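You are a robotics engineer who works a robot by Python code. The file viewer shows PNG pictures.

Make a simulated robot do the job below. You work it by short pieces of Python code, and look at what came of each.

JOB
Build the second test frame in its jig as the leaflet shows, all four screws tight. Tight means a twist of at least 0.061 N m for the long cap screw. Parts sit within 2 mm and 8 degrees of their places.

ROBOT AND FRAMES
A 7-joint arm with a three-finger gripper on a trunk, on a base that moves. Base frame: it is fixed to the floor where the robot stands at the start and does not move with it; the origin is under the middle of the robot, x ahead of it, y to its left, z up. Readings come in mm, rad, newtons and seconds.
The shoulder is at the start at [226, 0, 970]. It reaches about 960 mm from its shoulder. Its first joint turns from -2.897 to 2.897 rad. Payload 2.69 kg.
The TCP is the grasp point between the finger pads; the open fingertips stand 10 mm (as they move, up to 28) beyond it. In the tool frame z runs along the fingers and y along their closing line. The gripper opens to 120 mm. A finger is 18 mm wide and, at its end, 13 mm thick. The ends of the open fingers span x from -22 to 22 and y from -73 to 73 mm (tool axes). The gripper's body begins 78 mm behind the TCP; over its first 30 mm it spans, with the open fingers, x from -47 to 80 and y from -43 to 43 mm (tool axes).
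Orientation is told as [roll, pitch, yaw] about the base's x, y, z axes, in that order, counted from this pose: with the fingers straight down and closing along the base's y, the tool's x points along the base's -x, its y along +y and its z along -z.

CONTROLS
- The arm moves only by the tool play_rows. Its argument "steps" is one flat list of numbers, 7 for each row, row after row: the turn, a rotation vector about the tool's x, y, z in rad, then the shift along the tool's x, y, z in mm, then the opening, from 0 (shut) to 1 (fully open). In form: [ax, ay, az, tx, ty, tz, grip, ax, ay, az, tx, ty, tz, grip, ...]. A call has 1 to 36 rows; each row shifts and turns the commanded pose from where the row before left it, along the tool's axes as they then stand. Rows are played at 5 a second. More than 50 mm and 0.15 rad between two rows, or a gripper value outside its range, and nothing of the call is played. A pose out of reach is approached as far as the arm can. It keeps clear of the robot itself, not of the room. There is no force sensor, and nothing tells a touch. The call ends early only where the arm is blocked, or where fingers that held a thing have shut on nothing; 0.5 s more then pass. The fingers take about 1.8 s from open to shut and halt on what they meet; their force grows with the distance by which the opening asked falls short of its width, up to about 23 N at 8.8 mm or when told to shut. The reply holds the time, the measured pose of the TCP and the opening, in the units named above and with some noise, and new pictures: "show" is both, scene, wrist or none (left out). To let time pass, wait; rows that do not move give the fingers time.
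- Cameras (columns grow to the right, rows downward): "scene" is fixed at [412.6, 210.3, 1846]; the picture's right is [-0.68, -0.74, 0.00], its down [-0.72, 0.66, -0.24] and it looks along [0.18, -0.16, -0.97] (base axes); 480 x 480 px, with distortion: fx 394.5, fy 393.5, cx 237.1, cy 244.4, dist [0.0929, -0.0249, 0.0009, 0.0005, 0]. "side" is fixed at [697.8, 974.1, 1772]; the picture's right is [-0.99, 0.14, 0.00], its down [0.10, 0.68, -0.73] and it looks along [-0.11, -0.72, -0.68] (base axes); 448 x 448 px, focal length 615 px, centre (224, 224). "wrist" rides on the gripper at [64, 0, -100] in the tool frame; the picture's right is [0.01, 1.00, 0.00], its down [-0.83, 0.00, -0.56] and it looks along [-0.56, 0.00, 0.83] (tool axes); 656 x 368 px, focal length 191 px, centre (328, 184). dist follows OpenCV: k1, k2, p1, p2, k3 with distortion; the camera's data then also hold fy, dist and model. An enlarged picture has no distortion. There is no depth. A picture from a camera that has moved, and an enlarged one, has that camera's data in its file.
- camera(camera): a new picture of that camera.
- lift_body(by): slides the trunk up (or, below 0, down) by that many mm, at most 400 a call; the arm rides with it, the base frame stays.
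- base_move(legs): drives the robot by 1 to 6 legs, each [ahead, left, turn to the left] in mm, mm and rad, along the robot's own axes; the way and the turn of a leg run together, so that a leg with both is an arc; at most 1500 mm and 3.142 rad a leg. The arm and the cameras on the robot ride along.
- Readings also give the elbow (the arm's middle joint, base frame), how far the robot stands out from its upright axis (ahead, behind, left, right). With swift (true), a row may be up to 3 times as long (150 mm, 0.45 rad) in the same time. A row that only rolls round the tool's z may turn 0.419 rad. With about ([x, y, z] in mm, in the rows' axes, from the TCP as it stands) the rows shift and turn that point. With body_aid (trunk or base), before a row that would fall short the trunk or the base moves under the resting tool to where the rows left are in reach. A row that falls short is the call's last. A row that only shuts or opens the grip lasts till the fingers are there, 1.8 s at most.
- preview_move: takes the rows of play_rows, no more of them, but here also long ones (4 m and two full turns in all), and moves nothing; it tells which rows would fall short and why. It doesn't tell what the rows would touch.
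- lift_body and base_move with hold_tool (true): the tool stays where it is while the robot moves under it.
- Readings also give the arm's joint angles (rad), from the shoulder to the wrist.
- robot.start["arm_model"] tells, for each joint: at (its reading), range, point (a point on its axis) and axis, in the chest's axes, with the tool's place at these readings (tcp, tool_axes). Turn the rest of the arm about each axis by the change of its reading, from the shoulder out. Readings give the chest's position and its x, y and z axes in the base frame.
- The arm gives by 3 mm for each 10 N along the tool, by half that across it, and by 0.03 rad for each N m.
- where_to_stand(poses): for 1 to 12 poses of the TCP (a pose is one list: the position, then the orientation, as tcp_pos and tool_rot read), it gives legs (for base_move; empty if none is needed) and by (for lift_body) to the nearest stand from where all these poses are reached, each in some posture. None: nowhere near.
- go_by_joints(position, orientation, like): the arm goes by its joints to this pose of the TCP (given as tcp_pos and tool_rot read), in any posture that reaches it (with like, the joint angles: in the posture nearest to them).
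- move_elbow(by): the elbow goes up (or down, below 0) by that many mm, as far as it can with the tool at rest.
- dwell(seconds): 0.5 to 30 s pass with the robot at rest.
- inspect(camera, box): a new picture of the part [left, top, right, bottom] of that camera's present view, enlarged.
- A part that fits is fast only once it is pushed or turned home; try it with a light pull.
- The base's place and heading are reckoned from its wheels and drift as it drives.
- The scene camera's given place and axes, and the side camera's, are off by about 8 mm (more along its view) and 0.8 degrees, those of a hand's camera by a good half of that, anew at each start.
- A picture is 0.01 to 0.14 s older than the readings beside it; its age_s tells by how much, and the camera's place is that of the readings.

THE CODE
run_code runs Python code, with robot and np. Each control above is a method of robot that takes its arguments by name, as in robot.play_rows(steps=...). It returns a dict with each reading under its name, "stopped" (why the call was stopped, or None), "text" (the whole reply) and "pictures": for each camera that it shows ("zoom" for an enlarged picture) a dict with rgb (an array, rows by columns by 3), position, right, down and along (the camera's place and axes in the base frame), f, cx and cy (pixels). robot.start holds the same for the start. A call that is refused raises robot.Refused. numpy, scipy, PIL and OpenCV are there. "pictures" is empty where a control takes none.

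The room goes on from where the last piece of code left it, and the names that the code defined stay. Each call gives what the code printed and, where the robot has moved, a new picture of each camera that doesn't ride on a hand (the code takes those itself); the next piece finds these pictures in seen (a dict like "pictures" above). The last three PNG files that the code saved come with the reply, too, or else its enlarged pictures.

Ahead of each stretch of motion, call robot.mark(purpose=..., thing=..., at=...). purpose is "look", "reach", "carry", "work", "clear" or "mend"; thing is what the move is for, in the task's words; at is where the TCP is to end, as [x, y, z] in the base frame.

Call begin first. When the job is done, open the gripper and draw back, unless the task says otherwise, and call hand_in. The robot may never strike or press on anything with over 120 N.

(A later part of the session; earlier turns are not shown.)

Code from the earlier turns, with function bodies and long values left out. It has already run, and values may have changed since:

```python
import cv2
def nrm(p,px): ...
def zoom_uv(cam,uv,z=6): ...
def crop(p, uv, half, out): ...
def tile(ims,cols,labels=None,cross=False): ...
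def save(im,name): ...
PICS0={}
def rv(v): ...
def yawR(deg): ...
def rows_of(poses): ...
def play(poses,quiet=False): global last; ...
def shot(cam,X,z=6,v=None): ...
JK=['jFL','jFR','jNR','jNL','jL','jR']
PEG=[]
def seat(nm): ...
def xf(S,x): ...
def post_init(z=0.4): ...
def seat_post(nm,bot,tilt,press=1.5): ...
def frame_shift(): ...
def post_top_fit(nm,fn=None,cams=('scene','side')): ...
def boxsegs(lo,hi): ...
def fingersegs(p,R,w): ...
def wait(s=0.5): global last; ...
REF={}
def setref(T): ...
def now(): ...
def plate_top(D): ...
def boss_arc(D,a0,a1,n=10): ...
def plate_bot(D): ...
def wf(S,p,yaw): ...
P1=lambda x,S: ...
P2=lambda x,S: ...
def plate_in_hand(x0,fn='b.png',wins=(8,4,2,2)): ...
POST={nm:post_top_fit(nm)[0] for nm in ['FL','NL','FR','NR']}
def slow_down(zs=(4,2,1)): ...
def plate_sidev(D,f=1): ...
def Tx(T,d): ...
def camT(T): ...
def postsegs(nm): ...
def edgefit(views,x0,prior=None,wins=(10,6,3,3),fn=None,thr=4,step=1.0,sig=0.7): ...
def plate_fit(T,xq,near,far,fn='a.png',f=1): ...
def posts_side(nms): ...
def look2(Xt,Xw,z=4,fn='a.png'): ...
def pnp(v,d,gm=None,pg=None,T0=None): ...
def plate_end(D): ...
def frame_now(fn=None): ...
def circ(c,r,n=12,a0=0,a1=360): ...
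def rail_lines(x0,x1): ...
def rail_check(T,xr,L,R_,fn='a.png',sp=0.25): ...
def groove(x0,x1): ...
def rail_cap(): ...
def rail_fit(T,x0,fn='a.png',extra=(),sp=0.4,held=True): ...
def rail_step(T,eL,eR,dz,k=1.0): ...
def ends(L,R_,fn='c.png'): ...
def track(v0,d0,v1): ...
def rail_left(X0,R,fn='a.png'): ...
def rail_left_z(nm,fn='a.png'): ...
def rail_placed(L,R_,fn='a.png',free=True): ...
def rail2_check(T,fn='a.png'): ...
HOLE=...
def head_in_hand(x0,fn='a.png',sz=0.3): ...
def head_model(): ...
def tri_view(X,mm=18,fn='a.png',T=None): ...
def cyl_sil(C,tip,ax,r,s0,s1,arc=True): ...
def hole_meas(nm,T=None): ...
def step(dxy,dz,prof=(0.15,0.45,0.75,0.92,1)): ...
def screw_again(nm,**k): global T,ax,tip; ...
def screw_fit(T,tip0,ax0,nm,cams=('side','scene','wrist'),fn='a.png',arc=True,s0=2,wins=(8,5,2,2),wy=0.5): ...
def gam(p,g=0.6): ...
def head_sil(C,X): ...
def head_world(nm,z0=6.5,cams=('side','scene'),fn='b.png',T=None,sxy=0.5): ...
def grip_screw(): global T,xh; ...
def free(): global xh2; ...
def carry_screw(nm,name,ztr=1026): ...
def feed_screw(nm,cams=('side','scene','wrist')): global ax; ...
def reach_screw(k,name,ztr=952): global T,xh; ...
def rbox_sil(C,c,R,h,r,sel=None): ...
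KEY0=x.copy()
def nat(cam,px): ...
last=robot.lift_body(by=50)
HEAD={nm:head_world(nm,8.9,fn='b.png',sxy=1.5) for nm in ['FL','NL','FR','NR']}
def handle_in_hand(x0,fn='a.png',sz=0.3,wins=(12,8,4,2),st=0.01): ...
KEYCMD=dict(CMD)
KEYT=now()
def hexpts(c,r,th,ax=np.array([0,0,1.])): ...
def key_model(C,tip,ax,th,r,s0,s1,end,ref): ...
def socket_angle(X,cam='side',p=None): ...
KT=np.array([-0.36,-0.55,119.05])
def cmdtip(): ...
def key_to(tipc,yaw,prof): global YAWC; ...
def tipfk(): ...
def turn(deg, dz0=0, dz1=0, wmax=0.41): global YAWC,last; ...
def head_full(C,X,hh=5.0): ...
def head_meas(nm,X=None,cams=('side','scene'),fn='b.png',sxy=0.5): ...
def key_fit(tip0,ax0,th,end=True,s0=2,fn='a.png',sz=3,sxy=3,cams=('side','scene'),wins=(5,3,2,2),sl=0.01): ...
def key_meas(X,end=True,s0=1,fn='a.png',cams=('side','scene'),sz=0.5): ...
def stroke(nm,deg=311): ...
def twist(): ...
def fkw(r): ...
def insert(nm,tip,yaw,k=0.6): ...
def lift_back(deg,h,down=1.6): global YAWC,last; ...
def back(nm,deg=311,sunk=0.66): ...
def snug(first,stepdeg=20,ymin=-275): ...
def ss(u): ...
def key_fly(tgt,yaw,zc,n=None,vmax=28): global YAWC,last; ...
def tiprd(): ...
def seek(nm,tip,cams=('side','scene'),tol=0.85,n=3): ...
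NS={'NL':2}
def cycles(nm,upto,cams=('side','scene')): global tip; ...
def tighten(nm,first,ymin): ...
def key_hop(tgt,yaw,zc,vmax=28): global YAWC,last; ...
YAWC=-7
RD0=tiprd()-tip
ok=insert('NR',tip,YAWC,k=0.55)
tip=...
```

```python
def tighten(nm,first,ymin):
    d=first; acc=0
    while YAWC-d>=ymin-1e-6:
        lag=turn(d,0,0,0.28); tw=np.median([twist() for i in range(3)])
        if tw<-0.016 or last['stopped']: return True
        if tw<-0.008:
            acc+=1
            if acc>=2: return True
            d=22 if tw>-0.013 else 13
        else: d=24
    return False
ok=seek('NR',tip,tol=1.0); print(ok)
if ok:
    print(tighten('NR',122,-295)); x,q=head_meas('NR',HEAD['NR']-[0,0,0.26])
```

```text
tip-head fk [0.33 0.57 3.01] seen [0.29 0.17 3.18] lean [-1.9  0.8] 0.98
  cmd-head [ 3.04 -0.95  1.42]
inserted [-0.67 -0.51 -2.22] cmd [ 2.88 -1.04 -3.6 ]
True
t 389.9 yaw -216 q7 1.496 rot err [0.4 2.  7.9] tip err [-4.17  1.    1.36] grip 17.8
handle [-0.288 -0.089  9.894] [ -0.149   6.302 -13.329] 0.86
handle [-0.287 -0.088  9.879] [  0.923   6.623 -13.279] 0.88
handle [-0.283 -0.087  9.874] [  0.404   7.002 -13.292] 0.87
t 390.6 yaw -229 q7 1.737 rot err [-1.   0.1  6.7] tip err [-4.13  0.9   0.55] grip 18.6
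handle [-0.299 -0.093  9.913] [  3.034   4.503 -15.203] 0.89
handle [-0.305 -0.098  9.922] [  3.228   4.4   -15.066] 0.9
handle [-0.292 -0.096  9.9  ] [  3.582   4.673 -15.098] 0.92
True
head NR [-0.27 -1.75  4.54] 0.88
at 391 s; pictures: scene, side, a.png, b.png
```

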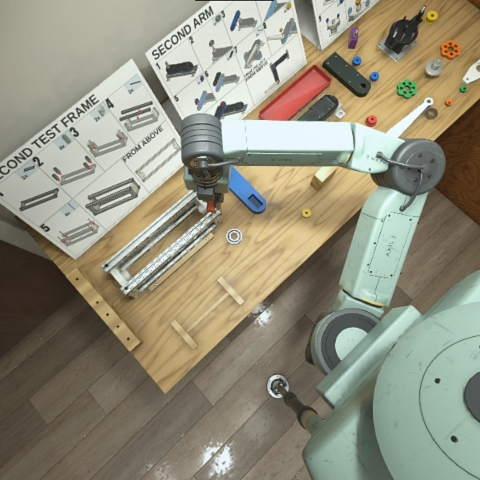

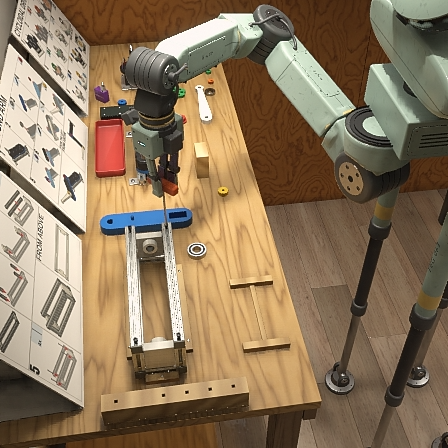

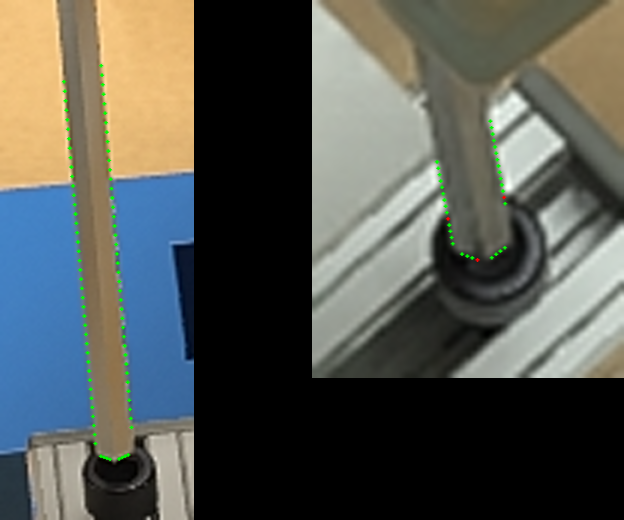

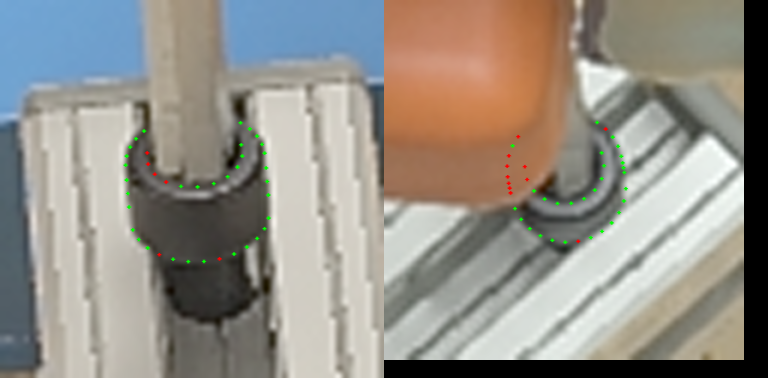

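```python
turn(12); [twist() for i in range(2)]
x,q=head_meas('NR',x,fn=None); HEAD['NR']=x+[0,0,0.26]
for nm in ('FL','NL'): HEAD[nm]=head_world(nm,5,sxy=3,fn=None)
g=HOLE['FR']+(HEAD['NR']-HOLE['NR'])*[1,1,0]+[0,0,8.98]
p=gam(shot('side',g)); C=p['C']
xx,sd,q=edgefit([(p,lambda x:(C,head_full(C,x)))],g-[0,0,.26],prior=lambda x:(x-g+[0,0,.26])/[2,2,0.03],wins=(6,4,2,2),fn='b.png',thr=2); print(xx-HOLE['FR'],q)
HEAD['FR']=xx+[0,0,.26]
print([socket_angle(HEAD['FR'],c) for c in ('side','side','side','scene')])
tri_view(HEAD['FR'],10,'c.png')
print(PEG,POST,HOLE,JK)
```

```text
t 391.5 yaw -241 q7 1.93 rot err [-0.4 -0.6  4.7] tip err [-4.21  1.91  0.72] grip 18.6
handle [-0.314 -0.141  9.93 ] [  3.142   4.437 -20.636] 0.84
handle [-0.312 -0.14   9.913] [  3.535   4.767 -20.548] 0.85
head NR [-0.57 -1.52  4.62] 0.86
head FL [ 1.523 -0.714  4.917] 0.98
head NL [ 1.762 -0.175  4.898] 1.0
[-0.927 -1.415  8.72 ] 0.9
[(56.8, 0.52), (56.4, 0.51), (57.0, 0.51), (40.4, 0.22)]
['gFL-', 'gFL+', 'gNL-', 'gNL+', 'gFR-', 'gFR+', 'gNR-', 'gNR+'] {'FL': array([749.254, 324.758, 876.621,   0.014]), 'NL': array([674.7  , 324.415, 876.585,   0.   ]), 'FR': array([750.142,  44.502, 876.529,  -0.011]), 'NR': array([675.537,  44.319, 876.513,   0.021])} {'FL': array([749.374, 324.248, 896.621]), 'FR': array([750.135,  44.893, 896.529]), 'NL': array([674.797, 324.149, 896.585]), 'NR': array([675.456,  45.368, 896.513])} ['jFL', 'jFR', 'jNR', 'jNL', 'jL', 'jR']
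at 392 s; pictures: scene, side, b.png, c.png
```

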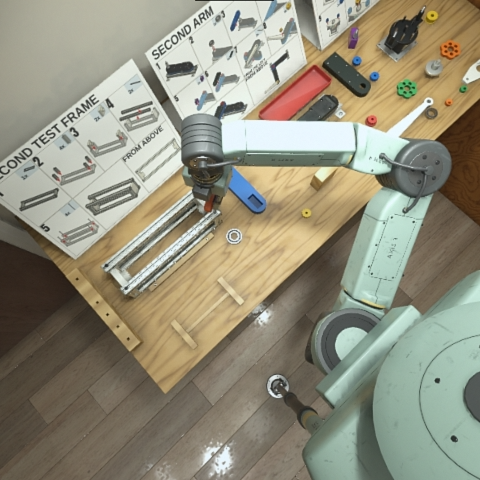

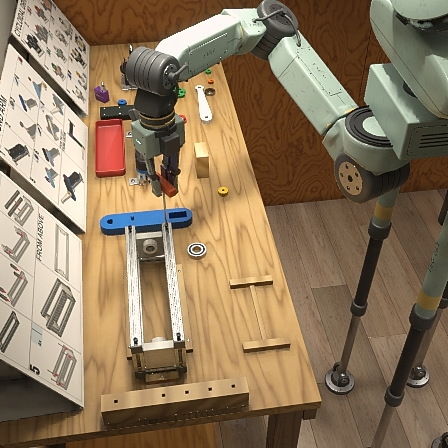

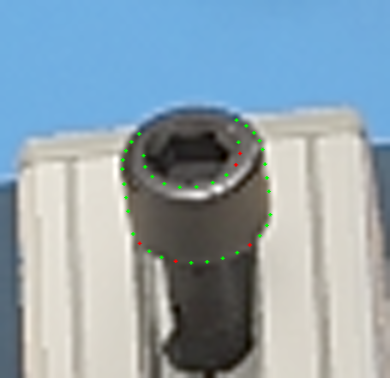

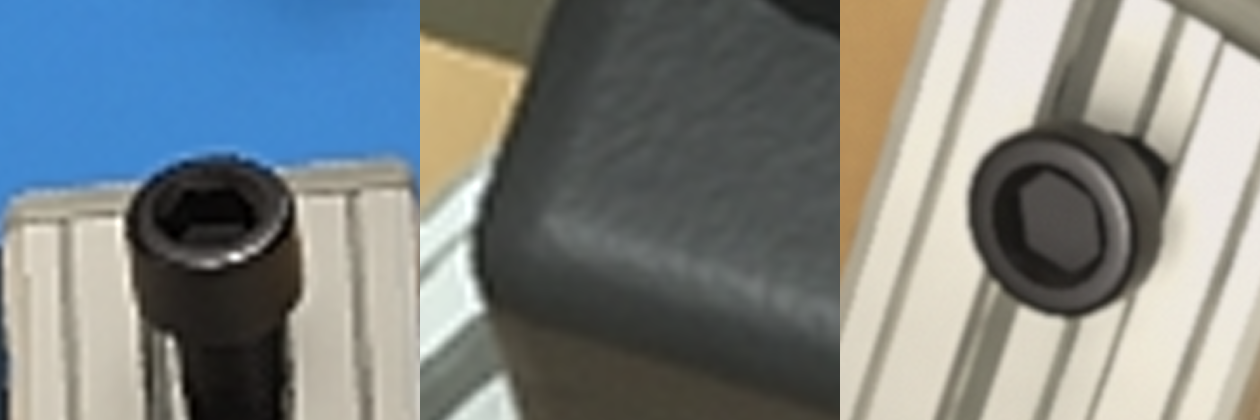

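```python
robot.mark(purpose='carry',thing='hex key to the far right long cap screw',at=(HEAD['FR']+[0,0,122]).tolist())
ps=key_hop(HEAD['FR']+[3.6,-0.6,2.6],-4,914); print(len(ps))
play(ps); YAWC=-4; print(last['joint angles'],last['chest position'],last["joints allow a turn about the tool's z of"])
x,q=head_meas('FR',HEAD['FR']-[0,0,0.26])
tip=key_meas(HEAD['FR']); print('rd',tiprd()-RD0-HEAD['FR'])
```

```text
every row is in reach
32
t 398.4 cmd [ 752.487   43.452 1027.159] d [-2.987  0.548  1.241] drot [ 0.22   2.992 -7.187] dcam [-4.643  2.284  1.741] grip 18.1
[0.937, 1.894, -1.227, 1.637, -1.208, 1.876, -2.248] [165.4, 72.1, 1018.5] [5.236, -0.698]
head FR [-0.93 -1.53  8.61] 0.94
tip-head fk [-0.27 -0.45  4.99] seen [-0.48  0.05  4.23] lean [1.5 7. ] 0.98
rd [-1.043 -0.36   3.198]
at 398 s; pictures: scene, side, b.png, a.png
```

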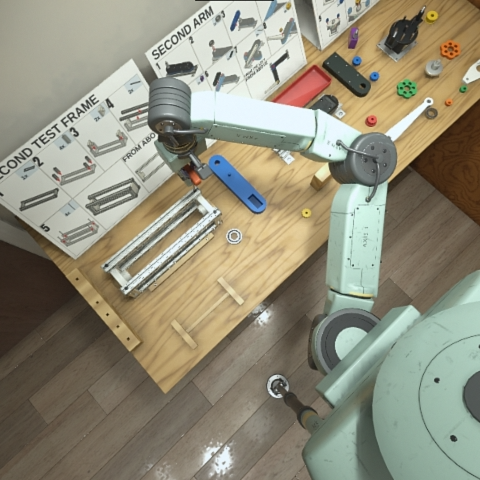

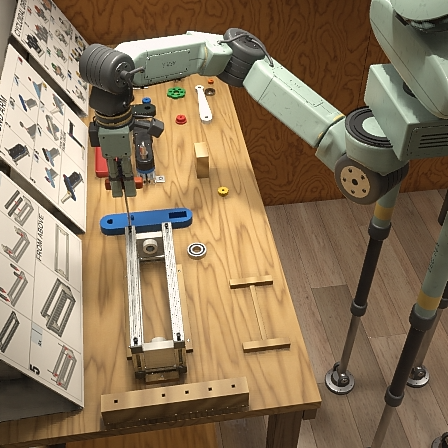

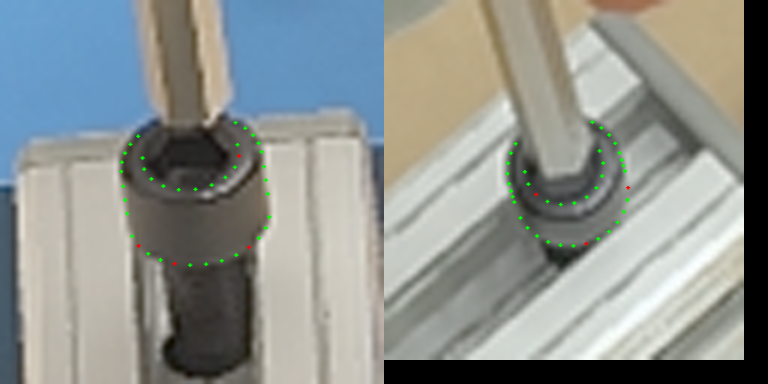

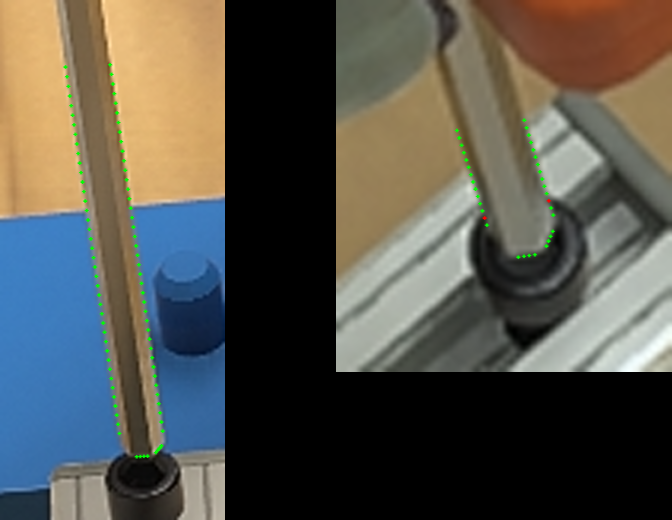

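```python
HEAD['FR']=x+[0,0,0.26]
robot.mark(purpose='work',thing='far right long cap screw',at=(HEAD['FR']+[0,0,116.5]).tolist())
ok=seek('FR',tip,tol=1.0); print(ok)
if ok:
    x=stroke('FR',291); NS['FR']=1; print(last['joint angles'],last["joints allow a turn about the tool's z of"])
    if not last['stopped'] and HEAD['FR'][2]-0.26-x[2]>0.3:
        tip=back('FR',311,0.62); print('cmd-head',cmdtip()-HEAD['FR'])
        print(cycles('FR',2))
```

```text
tip-head fk [-0.97 -0.9   0.6 ] seen [-0.44 -0.15  0.73] lean [2.7 7.1] 0.96
  cmd-head [ 3.89 -0.58 -0.23]
inserted [ 0.28  1.32 -2.4 ] cmd [ 4.13 -0.5  -3.6 ]
True
t 403.9 yaw -295 q7 2.756 rot err [-8.   6.5 -7.7] tip err [-2.6   0.81  1.24] grip 18.1
head FR [-0.68 -1.47  8.09] 0.86
[0.983, 2.056, -1.386, 1.642, -1.07, 1.71, 2.756] [0.175, -5.76]
head FR [-0.29 -1.45  8.06] 0.84
tip-head fk [1.03 0.23 3.47] seen [ 0.58 -0.58  2.7 ] lean [-2.6  2.4] 0.98
cmd-head [ 3.494 -0.582  1.755]
inserted [ 0.37  0.09 -2.07] cmd [ 3.18 -0.26 -3.6 ]
t 412.8 yaw -295 q7 2.742 rot err [ 1.1  0.4 -2.5] tip err [-2.95  0.29  0.68] grip 18.2
head FR [-0.25 -1.48  7.27] 0.85
head FR [-0.25 -1.44  7.4 ] 0.91
tip-head fk [ 0.92 -0.26  1.84] seen [ 0.84 -0.92  2.97] lean [-5.   1.8] 0.98
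== stroke 2 sank 0.66 cmd-head [ 3.13 -0.27  1.86]
True
at 417 s; pictures: scene, side, b.png, a.png
```

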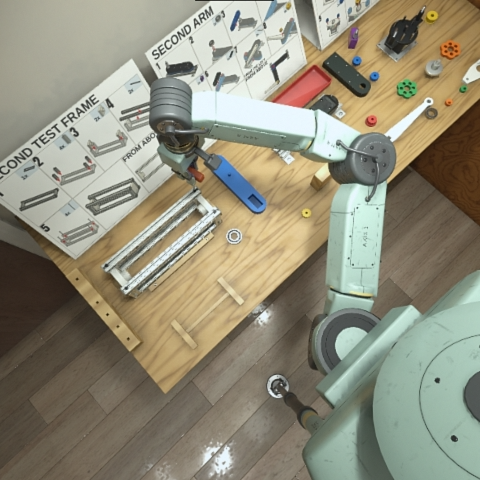

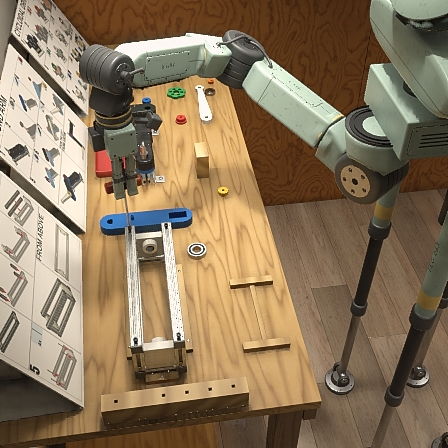

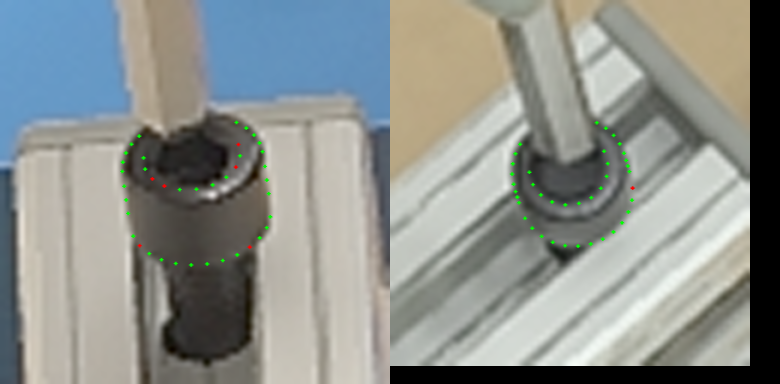

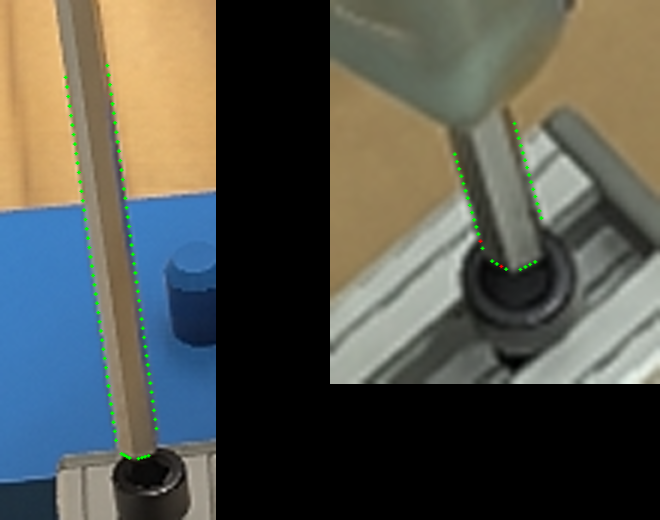

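```python
o=frame_now('a.png')
print(list(PICS0.keys()))
print({nm:np.round(seat(nm),2) for nm in ('FL','NL','FR','NR')})
for nm in ('FL','NL','NR'): HEAD[nm]=head_world(nm,5,sxy=3,fn=None)
print({nm:np.round(HEAD[nm]-seat(nm),2) for nm in ('FL','NL','FR','NR')})
ims=[]
for key in ('jL','jR'):
  for cam in ('side','scene'):
    if (cam,key) in PICS0:
        a=PICS0[cam,key]; uv=nrm(a,np.array(a['rgb'].shape[1::-1])/2); b=zoom_uv(cam,uv); print(cam,key,a['rgb'].shape,a['f'],b['f'])
        half=a['rgb'].shape[0]/2*b['f']/a['f']
        ims+=[cv2.resize(a['rgb'],(400,400)),crop(b,uv,half,400)['rgb']]
save(tile(ims,4),'c.png')
```

```text
capF [ 1.116 -1.587] 0.785
capN [ 1.033 -2.647] 0.99
inF [0.318 3.108] 0.953
inN [-0.617  0.766] 0.941
[('scene', 'postA'), ('scene', 'postB'), ('scene', 'postC'), ('scene', 'postD'), ('scene', 's1'), ('scene', 's2'), ('scene', 's3'), ('scene', 's4'), ('scene', 'jFL'), ('scene', 'jFR'), ('scene', 'jNR'), ('scene', 'jNL'), ('scene', 'jL'), ('scene', 'jR'), ('scene', 'yel'), ('side', 'postA'), ('side', 'postB'), ('side', 'postC'), ('side', 'postD'), ('side', 's1'), ('side', 's2'), ('side', 's3'), ('side', 's4'), ('side', 'jFL'), ('side', 'jFR'), ('side', 'jNR'), ('side', 'jNL'), ('side', 'jL'), ('side', 'jR'), ('side', 'yel'), ('scene', 'railsR'), ('side', 'railsR'), ('w2', 'railsR'), ('scene', 'railsL'), ('side', 'railsL'), ('w2', 'railsL'), ('scene', 'pl1'), ('side', 'pl1'), ('w2', 'pl1'), ('scene', 'pl2'), ('side', 'pl2'), ('w2', 'pl2'), ('scene', 'endR'), ('side', 'endR'), ('w2', 'endR'), ('scene', 'endL'), ('side', 'endL'), ('w2', 'endL'), ('scene', 'key'), ('side', 'key'), ('w2', 'key'), ('side', 'FL'), ('side', 'NL'), ('side', 'FR'), ('side', 'NR'), ('scene', 'FL'), ('scene', 'NL'), ('scene', 'FR'), ('scene', 'NR'), ('w11', 'pl2'),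 ('side', 'pl2b'), ('scene', 'pl2b')]
{'FL': array([749.81, 324.45, 829.42]), 'NL': array([675.46, 324.58, 829.43]), 'FR': array([749.69,  44.5 , 829.43]), 'NR': array([675.3 ,  44.42, 829.42])}
head FL [ 1.433 -0.634  4.921] 0.98
head NL [ 1.678 -0.292  4.866] 1.0
head NR [ 0.433 -1.916  3.586] 0.88
{'FL': array([ 1.  , -0.84, 72.12]), 'NL': array([ 1.01, -0.72, 72.02]), 'FR': array([ 0.2 , -1.04, 74.75]), 'NR': array([ 0.59, -0.97, 70.68])}
side jL (448, 448, 3) 3691.0 3691.0
scene jL (480, 480, 3) 2377.4 2377.4
side jR (448, 448, 3) 3691.0 3691.0
scene jR (480, 480, 3) 2368.0 2368.0
at 417 s; pictures: a.png, c.png
```

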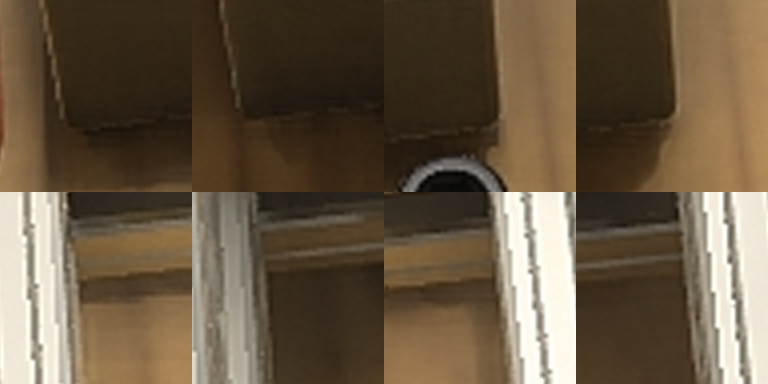

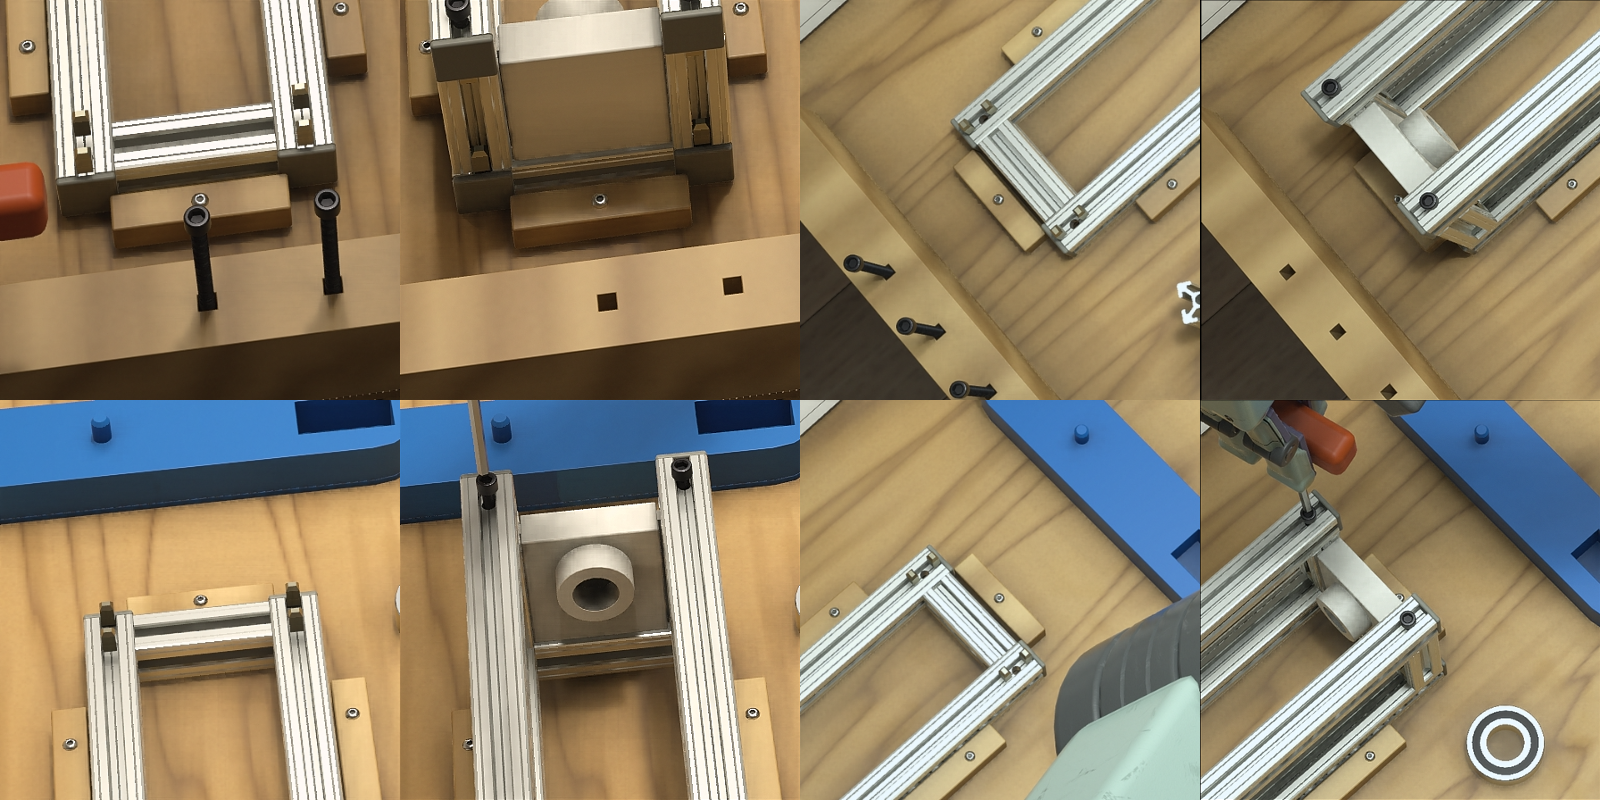

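```python
x,q=head_meas('NR',HOLE['NR']+[0.1,-1.5,4.65]); HEAD['NR']=x+[0,0,0.26]
tri_view(HEAD['NR'],14,'c.png'); print([socket_angle(HEAD['NR'],c) for c in ('side','scene')])
```

```text
head NR [ 0.08 -1.68  4.65] 0.94
[(4.2, 0.26), (14.5, 0.7)]
at 417 s; pictures: b.png, c.png
```

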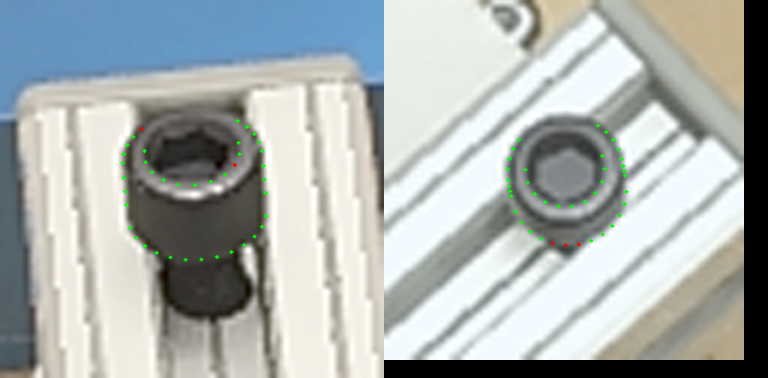

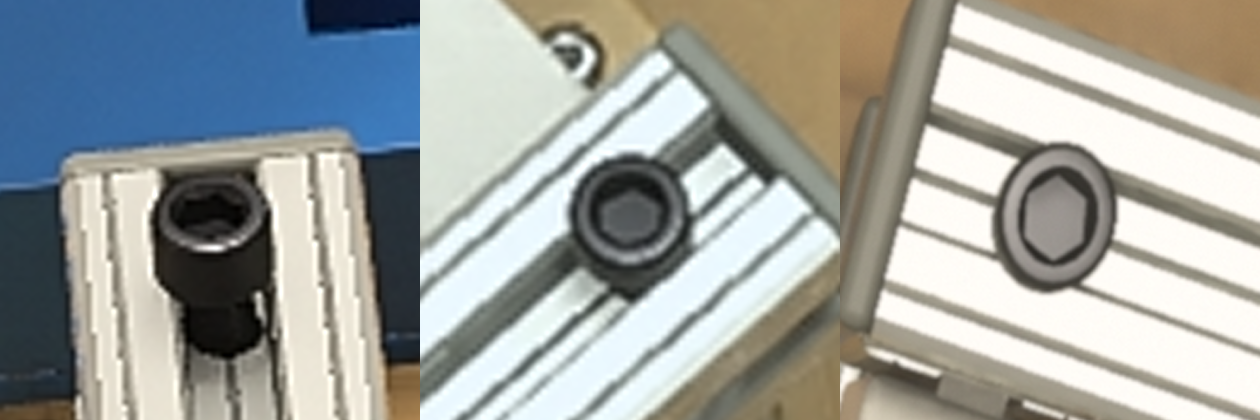

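```python
if cycles('FR',5) and seek('FR',tip,tol=1.0):
    x=stroke('FR'); NS['FR']+=1; tw=twist()
    if abs(tw)<0.009:
        tip=back('FR',191); print('cmd-head',cmdtip()-HEAD['FR'])
```

```text
tip-head fk [-0.25 -0.14  0.71] seen [-0.02  0.28  1.69] lean [-4.5  3.1] 0.94
  cmd-head [2.62 0.28 0.3 ]
inserted [ 0.16  0.65 -2.76] cmd [ 2.63  0.13 -3.6 ]
t 422.5 yaw -295 q7 2.777 rot err [ -0.8  -2.6 -10.6] tip err [-2.11  0.54  2.52] grip 17.6
head FR [-0.23 -1.54  6.58] 0.85
head FR [-0.39 -1.45  6.61] 0.85
tip-head fk [-0.28  1.34  3.32] seen [0.18 2.06 2.19] lean [-5.6  4.8] 0.94
== stroke 3 sank 0.78 cmd-head [2.78 0.14 1.98]
tip-head fk [-1.54  0.78  2.01] seen [-1.2   0.38  1.51] lean [-5.9  5.4] 0.95
  cmd-head [ 2.67 -1.1   1.19]
tip-head fk [ 0.07 -0.39  2.15] seen [-0.46 -0.4   1.41] lean [-6.   4.9] 0.9
  cmd-head [ 3.4  -1.32  1.08]
inserted [ 0.24  0.35 -3.16] cmd [ 3.65 -1.1  -3.6 ]
t 432.9 yaw -295 q7 2.766 rot err [ 1.1  0.2 -9.8] tip err [-3.65  1.95 -0.49] grip 17.6
head FR [-0.4  -1.61  5.82] 0.81
head FR [-0.38 -1.52  6.02] 0.89
tip-head fk [ 0.33 -0.83 -0.13] seen [ 0.66 -0.48  0.99] lean [-4.9  5.3] 0.97
== stroke 4 sank 0.59 cmd-head [ 3.63 -1.03  1.79]
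inserted [ 0.12  0.56 -1.77] cmd [ 3.27 -0.77 -3.6 ]
t 441.9 yaw -295 q7 2.752 rot err [ 0.5  8.3 -8.7] tip err [-3.43  1.04  0.8 ] grip 17.6
head FR [-0.4  -1.51  5.28] 0.85
head FR [-0.38 -1.48  5.36] 0.9
tip-head fk [0.9  0.82 3.42] seen [0.5  0.21 2.94] lean [-2.4  5.4] 0.95
== stroke 5 sank 0.67 cmd-head [ 3.27 -0.81  1.87]
inserted [-0.61 -0.09 -3.37] cmd [ 3.   -0.93 -3.6 ]
t 450.9 yaw -295 q7 2.761 rot err [-1.8 -1.  -5.9] tip err [-2.78  1.35  0.67] grip 17.6
head FR [-0.4  -1.47  4.67] 0.85
handle [-0.428  0.047 10.123] [ 4.211 -3.373 -1.038] 0.76
head FR [-0.39 -1.46  4.75] 0.94
tip-head fk [0.27 0.02 1.69] seen [ 0.18 -0.73  1.85] lean [3.5 1.9] 0.94
cmd-head [ 3.008 -0.943  1.803]
at 454 s; pictures: scene, side, b.png, a.png
```

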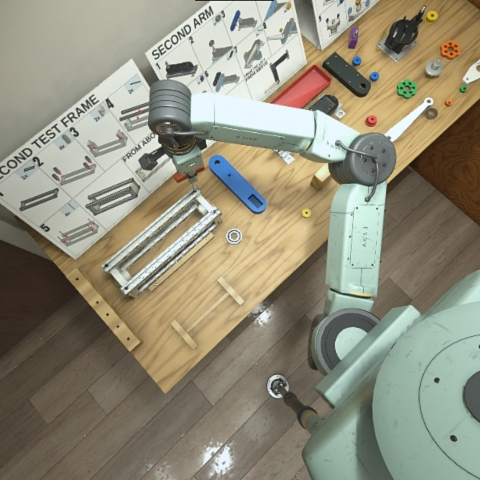

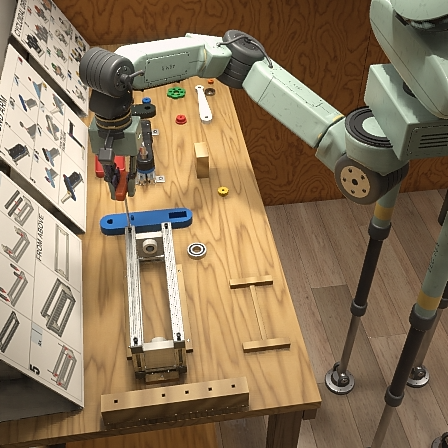

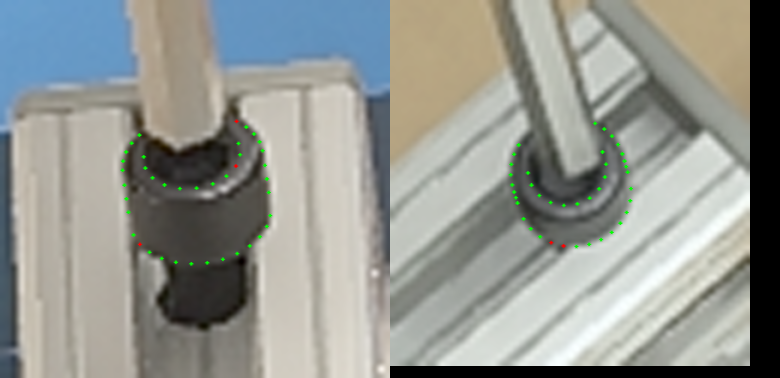

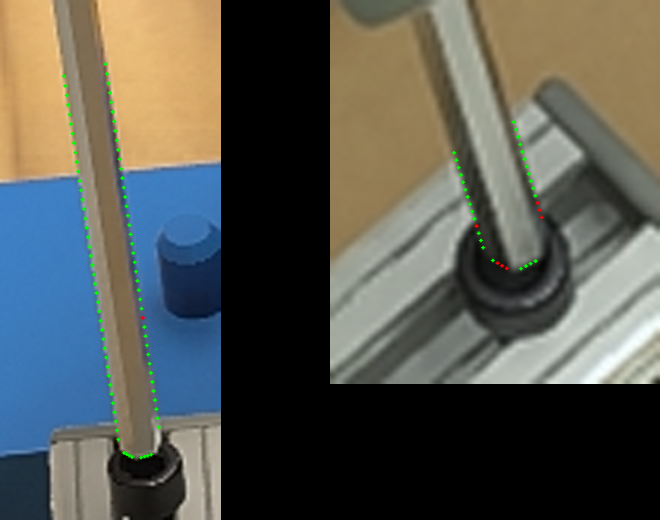

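```python
ok=seek('FR',tip,tol=1.0); print(ok)
if ok:
    turn(110,0,0,0.28); tw=np.median([twist() for i in range(3)])
    if tw>-0.017:
        turn(23,0,0,0.2); tw=np.median([twist() for i in range(3)])
    x,q=head_meas('FR',HEAD['FR']-[0,0,0.26])
```

```text
inserted [-0.28 -0.16 -2.59] cmd [ 2.91 -0.54 -3.6 ]
True
t 457.1 yaw -214 q7 1.354 rot err [-3.1 -1.9  9.1] tip err [-3.95  0.34  1.87] grip 18.2
handle [-0.272 -0.033  9.749] [ -1.518   4.608 -11.64 ] 0.86
handle [-0.276 -0.033  9.746] [ -1.089   4.951 -11.602] 0.86
handle [-0.271 -0.035  9.736] [ -1.344   5.295 -11.52 ] 0.86
t 458.1 yaw -237 q7 1.751 rot err [-5.  -0.9 15.4] tip err [-3.92 -0.13  1.  ] grip 18.5
handle [-0.266 -0.083  9.673] [ -3.761   6.511 -22.263] 0.8
handle [-0.27  -0.081  9.676] [ -2.984   6.325 -22.215] 0.79
handle [-0.265 -0.081  9.682] [ -3.295   5.923 -22.175] 0.79
head FR [-1.7  -1.45  4.66] 0.86
at 458 s; pictures: scene, side, b.png
```

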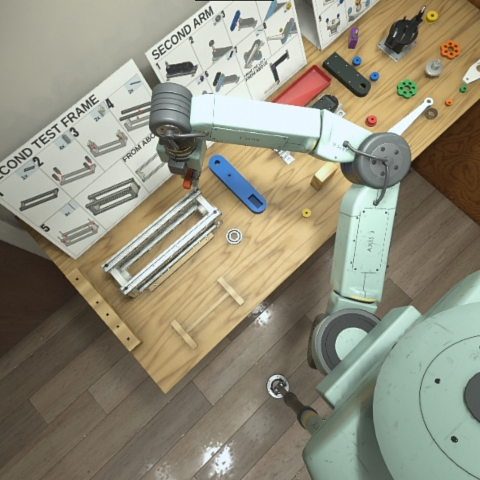

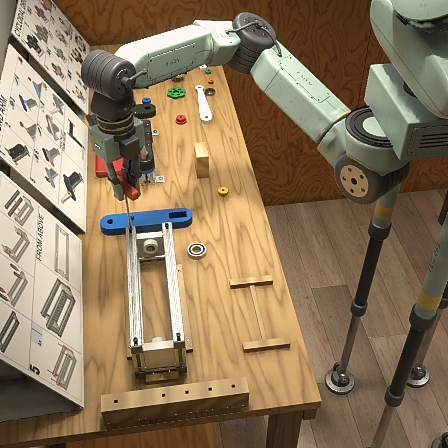

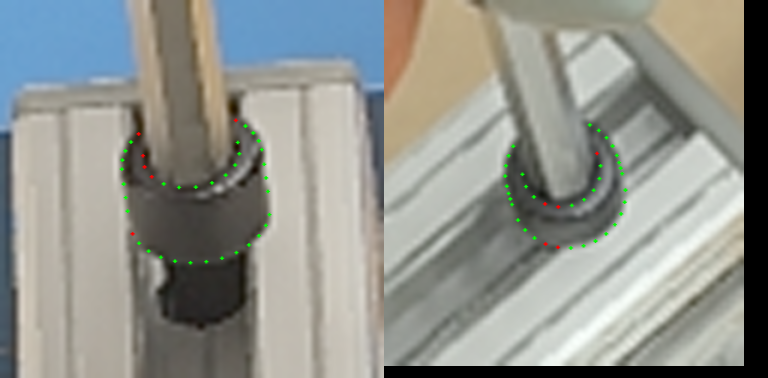

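```python
HEAD['FR']=x+[0,0,0.26]
print(KEY0, KEYCMD, KEYT)
def sq(x):
    P=x[:3]+np.array([[1,1,0],[-1,1,0],[-1,-1,0],[1,-1,0.]])*x[3]@rv([0,0,x[4]]).T
    return np.array([[P[i]*0.88+P[(i+1)%4]*0.12,P[i]*0.12+P[(i+1)%4]*0.88] for i in range(4)])
X=np.r_[KEY0[:2],840]; vs=[]
for c in ('side','scene'):
    p=shot(c,X); vs.append((p,lambda x,p=p:(p['C'],sq(x))))
xh,sd,q=edgefit(vs,np.r_[X,3,0],wins=(6,4,2,2),fn='a.png',step=0.6); print(xh,sd,q)
KHOLE=xh[:3]
save(tile([PICS0['side','key']['rgb'],shot('side',X+[0,0,40])['rgb'],PICS0['scene','key']['rgb']],3),'c.png')
```

```text
[792.479 404.378 913.337  -0.      0.002  -0.002  35.852   8.814   9.572   4.154] {'p': array([793.666, 403.471, 922.837]), 'R': array([[-1.   ,  0.003,  0.   ],
       [ 0.003,  1.   ,  0.   ],
       [ 0.   ,  0.   , -1.   ]]), 'g': 0.0} (array([792.774, 404.843, 923.294]), array([[-1.   ,  0.   , -0.004],
       [ 0.   ,  1.   , -0.003],
       [ 0.004, -0.003, -1.   ]]))
[792.559 404.377 844.418   3.057  -0.002] [0.049 0.058 0.113 0.032 0.024] 1.0
at 458 s; pictures: a.png, c.png
```

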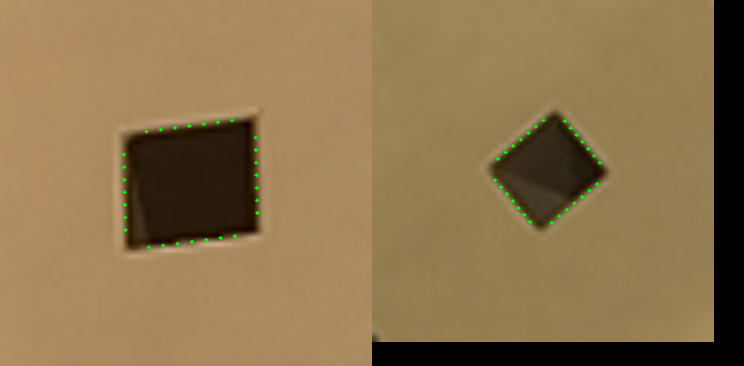

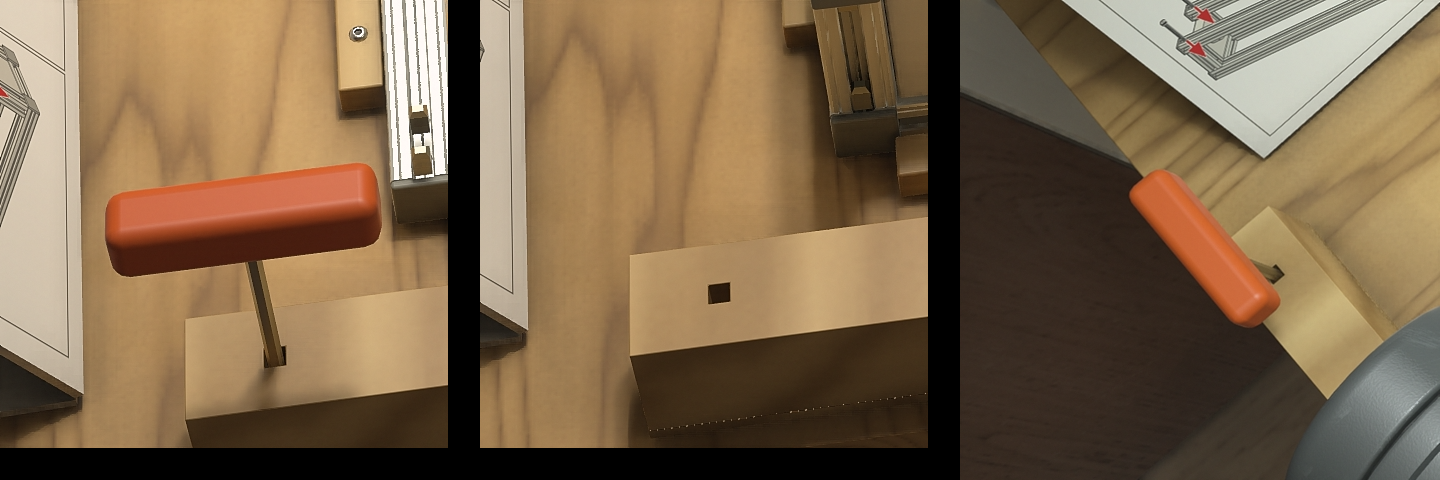

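```python
robot.mark(purpose='carry',thing='hex key back to its holder',at=[792.6,404.4,923.3])
tgt=KHOLE+[2.0,-1.3,4.5]; t0=cmdtip(); y0=YAWC; ps=[]
for dy,dz in ((5,0),(7,2.5),(8,7.5)):
    R=yawR(y0+dy); ps.append((t0+[0,0,dz]-R@KT,R,0.0))
t0=t0+[0,0,7.5]; y0+=8; m=29
st=np.array([min(0.148,0.075*(i+1),0.075*(m-i)) for i in range(m)]+[0,0]); assert st.sum()>=abs(np.radians(y0)); yf=np.cumsum(st)/st.sum(); n=m+2; zc=920
for i in range(1,n+1):
    t=t0+(tgt-t0)*ss(i/26); t[2]=t0[2]+(zc-t0[2])*np.sin(min(i/3.,1)*np.pi/2)+(tgt[2]-zc)*ss((i-20)/(n-20)); R=yawR(y0*(1-yf[i-1])); ps.append((t-R@KT,R,0.0))
    if i>16: print(np.round(t,1),round(y0*(1-yf[i-1])))
pv=robot.preview_move(steps=rows_of(ps+[(ps[-1][0]-[0,0,45],ps[-1][1],0.0)])); print(len(ps),pv['text'][:200])
if pv['text'].startswith('every'):
    play(ps); YAWC=0; print(last['joint angles'])
    T=now(); a=T[1]@(np.r_[-0.3,0,9.8]-KT); a/=np.linalg.norm(a)
    tip,a,q,rr=key_fit(tiprd()+[-0.9,0,0],a,0.0,True,1,'a.png',sz=1,sxy=2,wins=(7,4,2,2),sl=0.003); print('seen',tip-KHOLE,a,q,'fk',tipfk()-KHOLE,'rd',tiprd()-KHOLE)
    tri_view(KHOLE,14,'c.png')
```

```text
[783.  303.5 920. ] -94
[785.1 321.8 920. ] -86
[787.1 338.8 920. ] -78
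[788.9 354.4 920. ] -70
[790.5 368.2 918.3] -61
[791.9 380.1 913.8] -53
[793.  389.8 907. ] -45
[793.9 397.  898.6] -37
[794.4 401.5 889.3] -29
[794.6 403.1 879.6] -20
[794.6 403.1 870.3] -12
[794.6 403.1 861.9] -4
[794.6 403.1 855.1] 0
[794.6 403.1 850.6] 0
[794.6 403.1 848.9] 0
34 every row is in reach
t 465.2 cmd [794.199 403.627 967.968] d [ 0.901  1.273 -1.368] drot [-3.     0.012 -8.   ] dcam [-0.399  2.273 -1.768] grip 18.1
[0.005, 1.82, -1.435, 1.093, -1.407, 1.805, -2.009]
seen [ 2.365 -0.161  3.354] [-0.004  0.006  1.   ] 1.0 fk [ 1.619 -0.752  2.875] rd [ 2.894 -0.387  3.135]
at 465 s; pictures: scene, side, a.png, c.png
```

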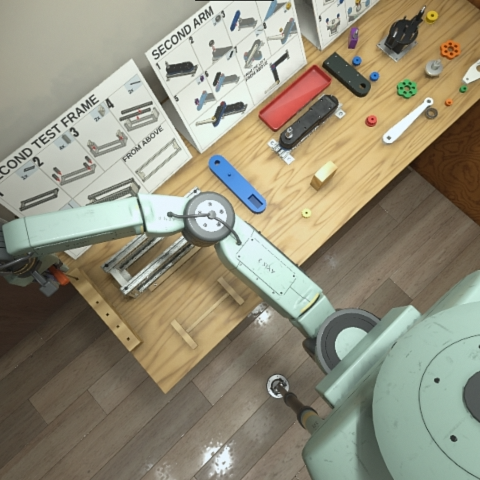

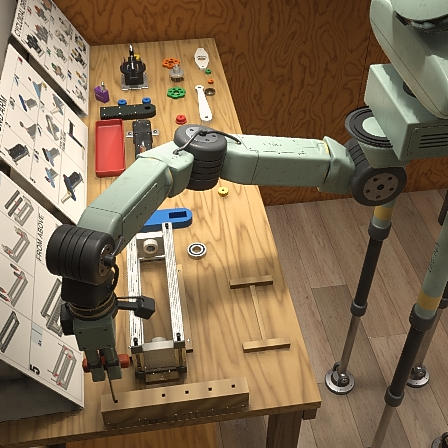

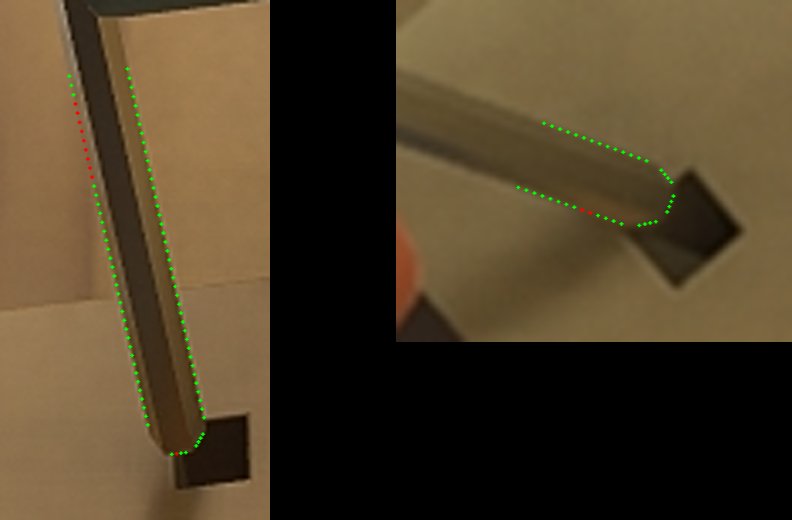

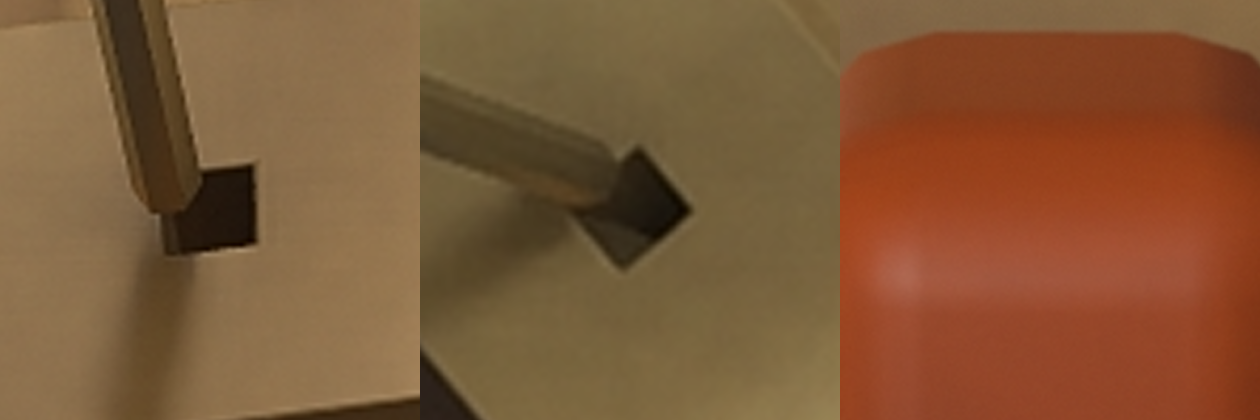

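```python
REF['dp']=REF['dp']+(tip-tipfk()); RD0=tiprd()-tip
key_to(cmdtip()+[-1.8,0.1,-1.6],0,[(1,0.7,0.5),(1,1,1)])
tip=key_meas(KHOLE); e=tip-KHOLE; print('cmd',cmdtip()-KHOLE)
if np.abs(e[:2]).max()<0.8:
    key_to(cmdtip()-np.r_[0.55*e[:2],e[2]+3.5],0,[(1,1,c) for c in (0.1,0.45,1)]); print('fk',tipfk()-KHOLE,'rd',tiprd()-RD0-KHOLE)
tri_view(KHOLE,14,'c.png')
```

```text
tip-head fk [-0.69 -1.13  2.51] seen [-0.69 -0.72  2.05] lean [-4.6  6.7] 0.98
cmd [ 0.2 -1.2  2.9]
fk [ 0.809 -0.405 -2.048] rd [ 1.029 -0.021 -2.748]
at 467 s; pictures: scene, side, a.png, c.png
```

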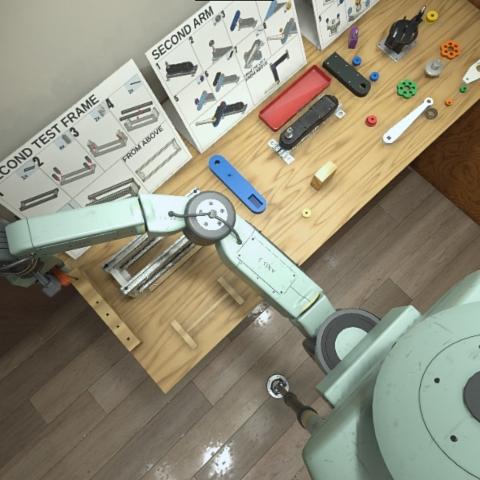

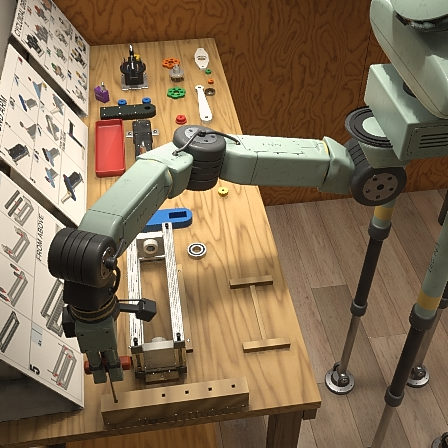

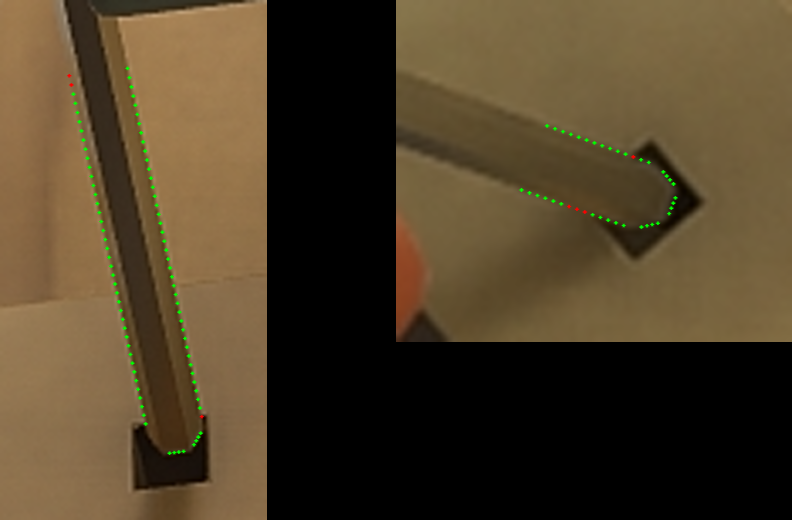

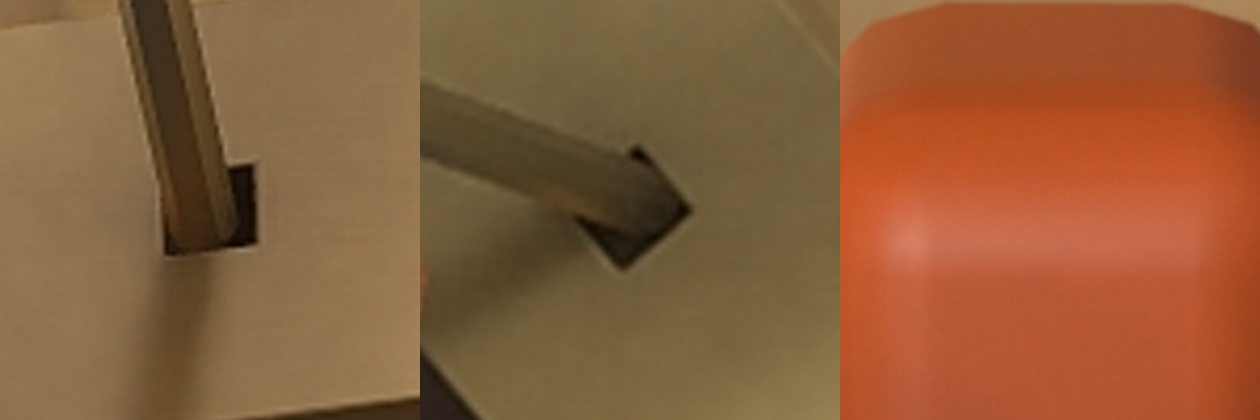

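```python
t=cmdtip()+[-0.2,0,0]; t[2]=804.2
key_to(t,0,[(1,1,float(ss(i/7))) for i in range(1,8)])
print(last['stopped'],'fk',tipfk(),'rd',tiprd()-RD0,'tcp',last['tcp_pos'],last['grip_width'])
twist(); tri_view(KHOLE+[0,0,25],60,'c.png')
```

```text
None fk [791.707 403.01  804.649] rd [791.345 403.853 804.471] tcp [791.4, 404.3, 923.3] 18.1
handle [-0.469 -0.088  9.833] [ 2.645 -6.724  4.369] 0.68
at 469 s; pictures: scene, side, c.png
```

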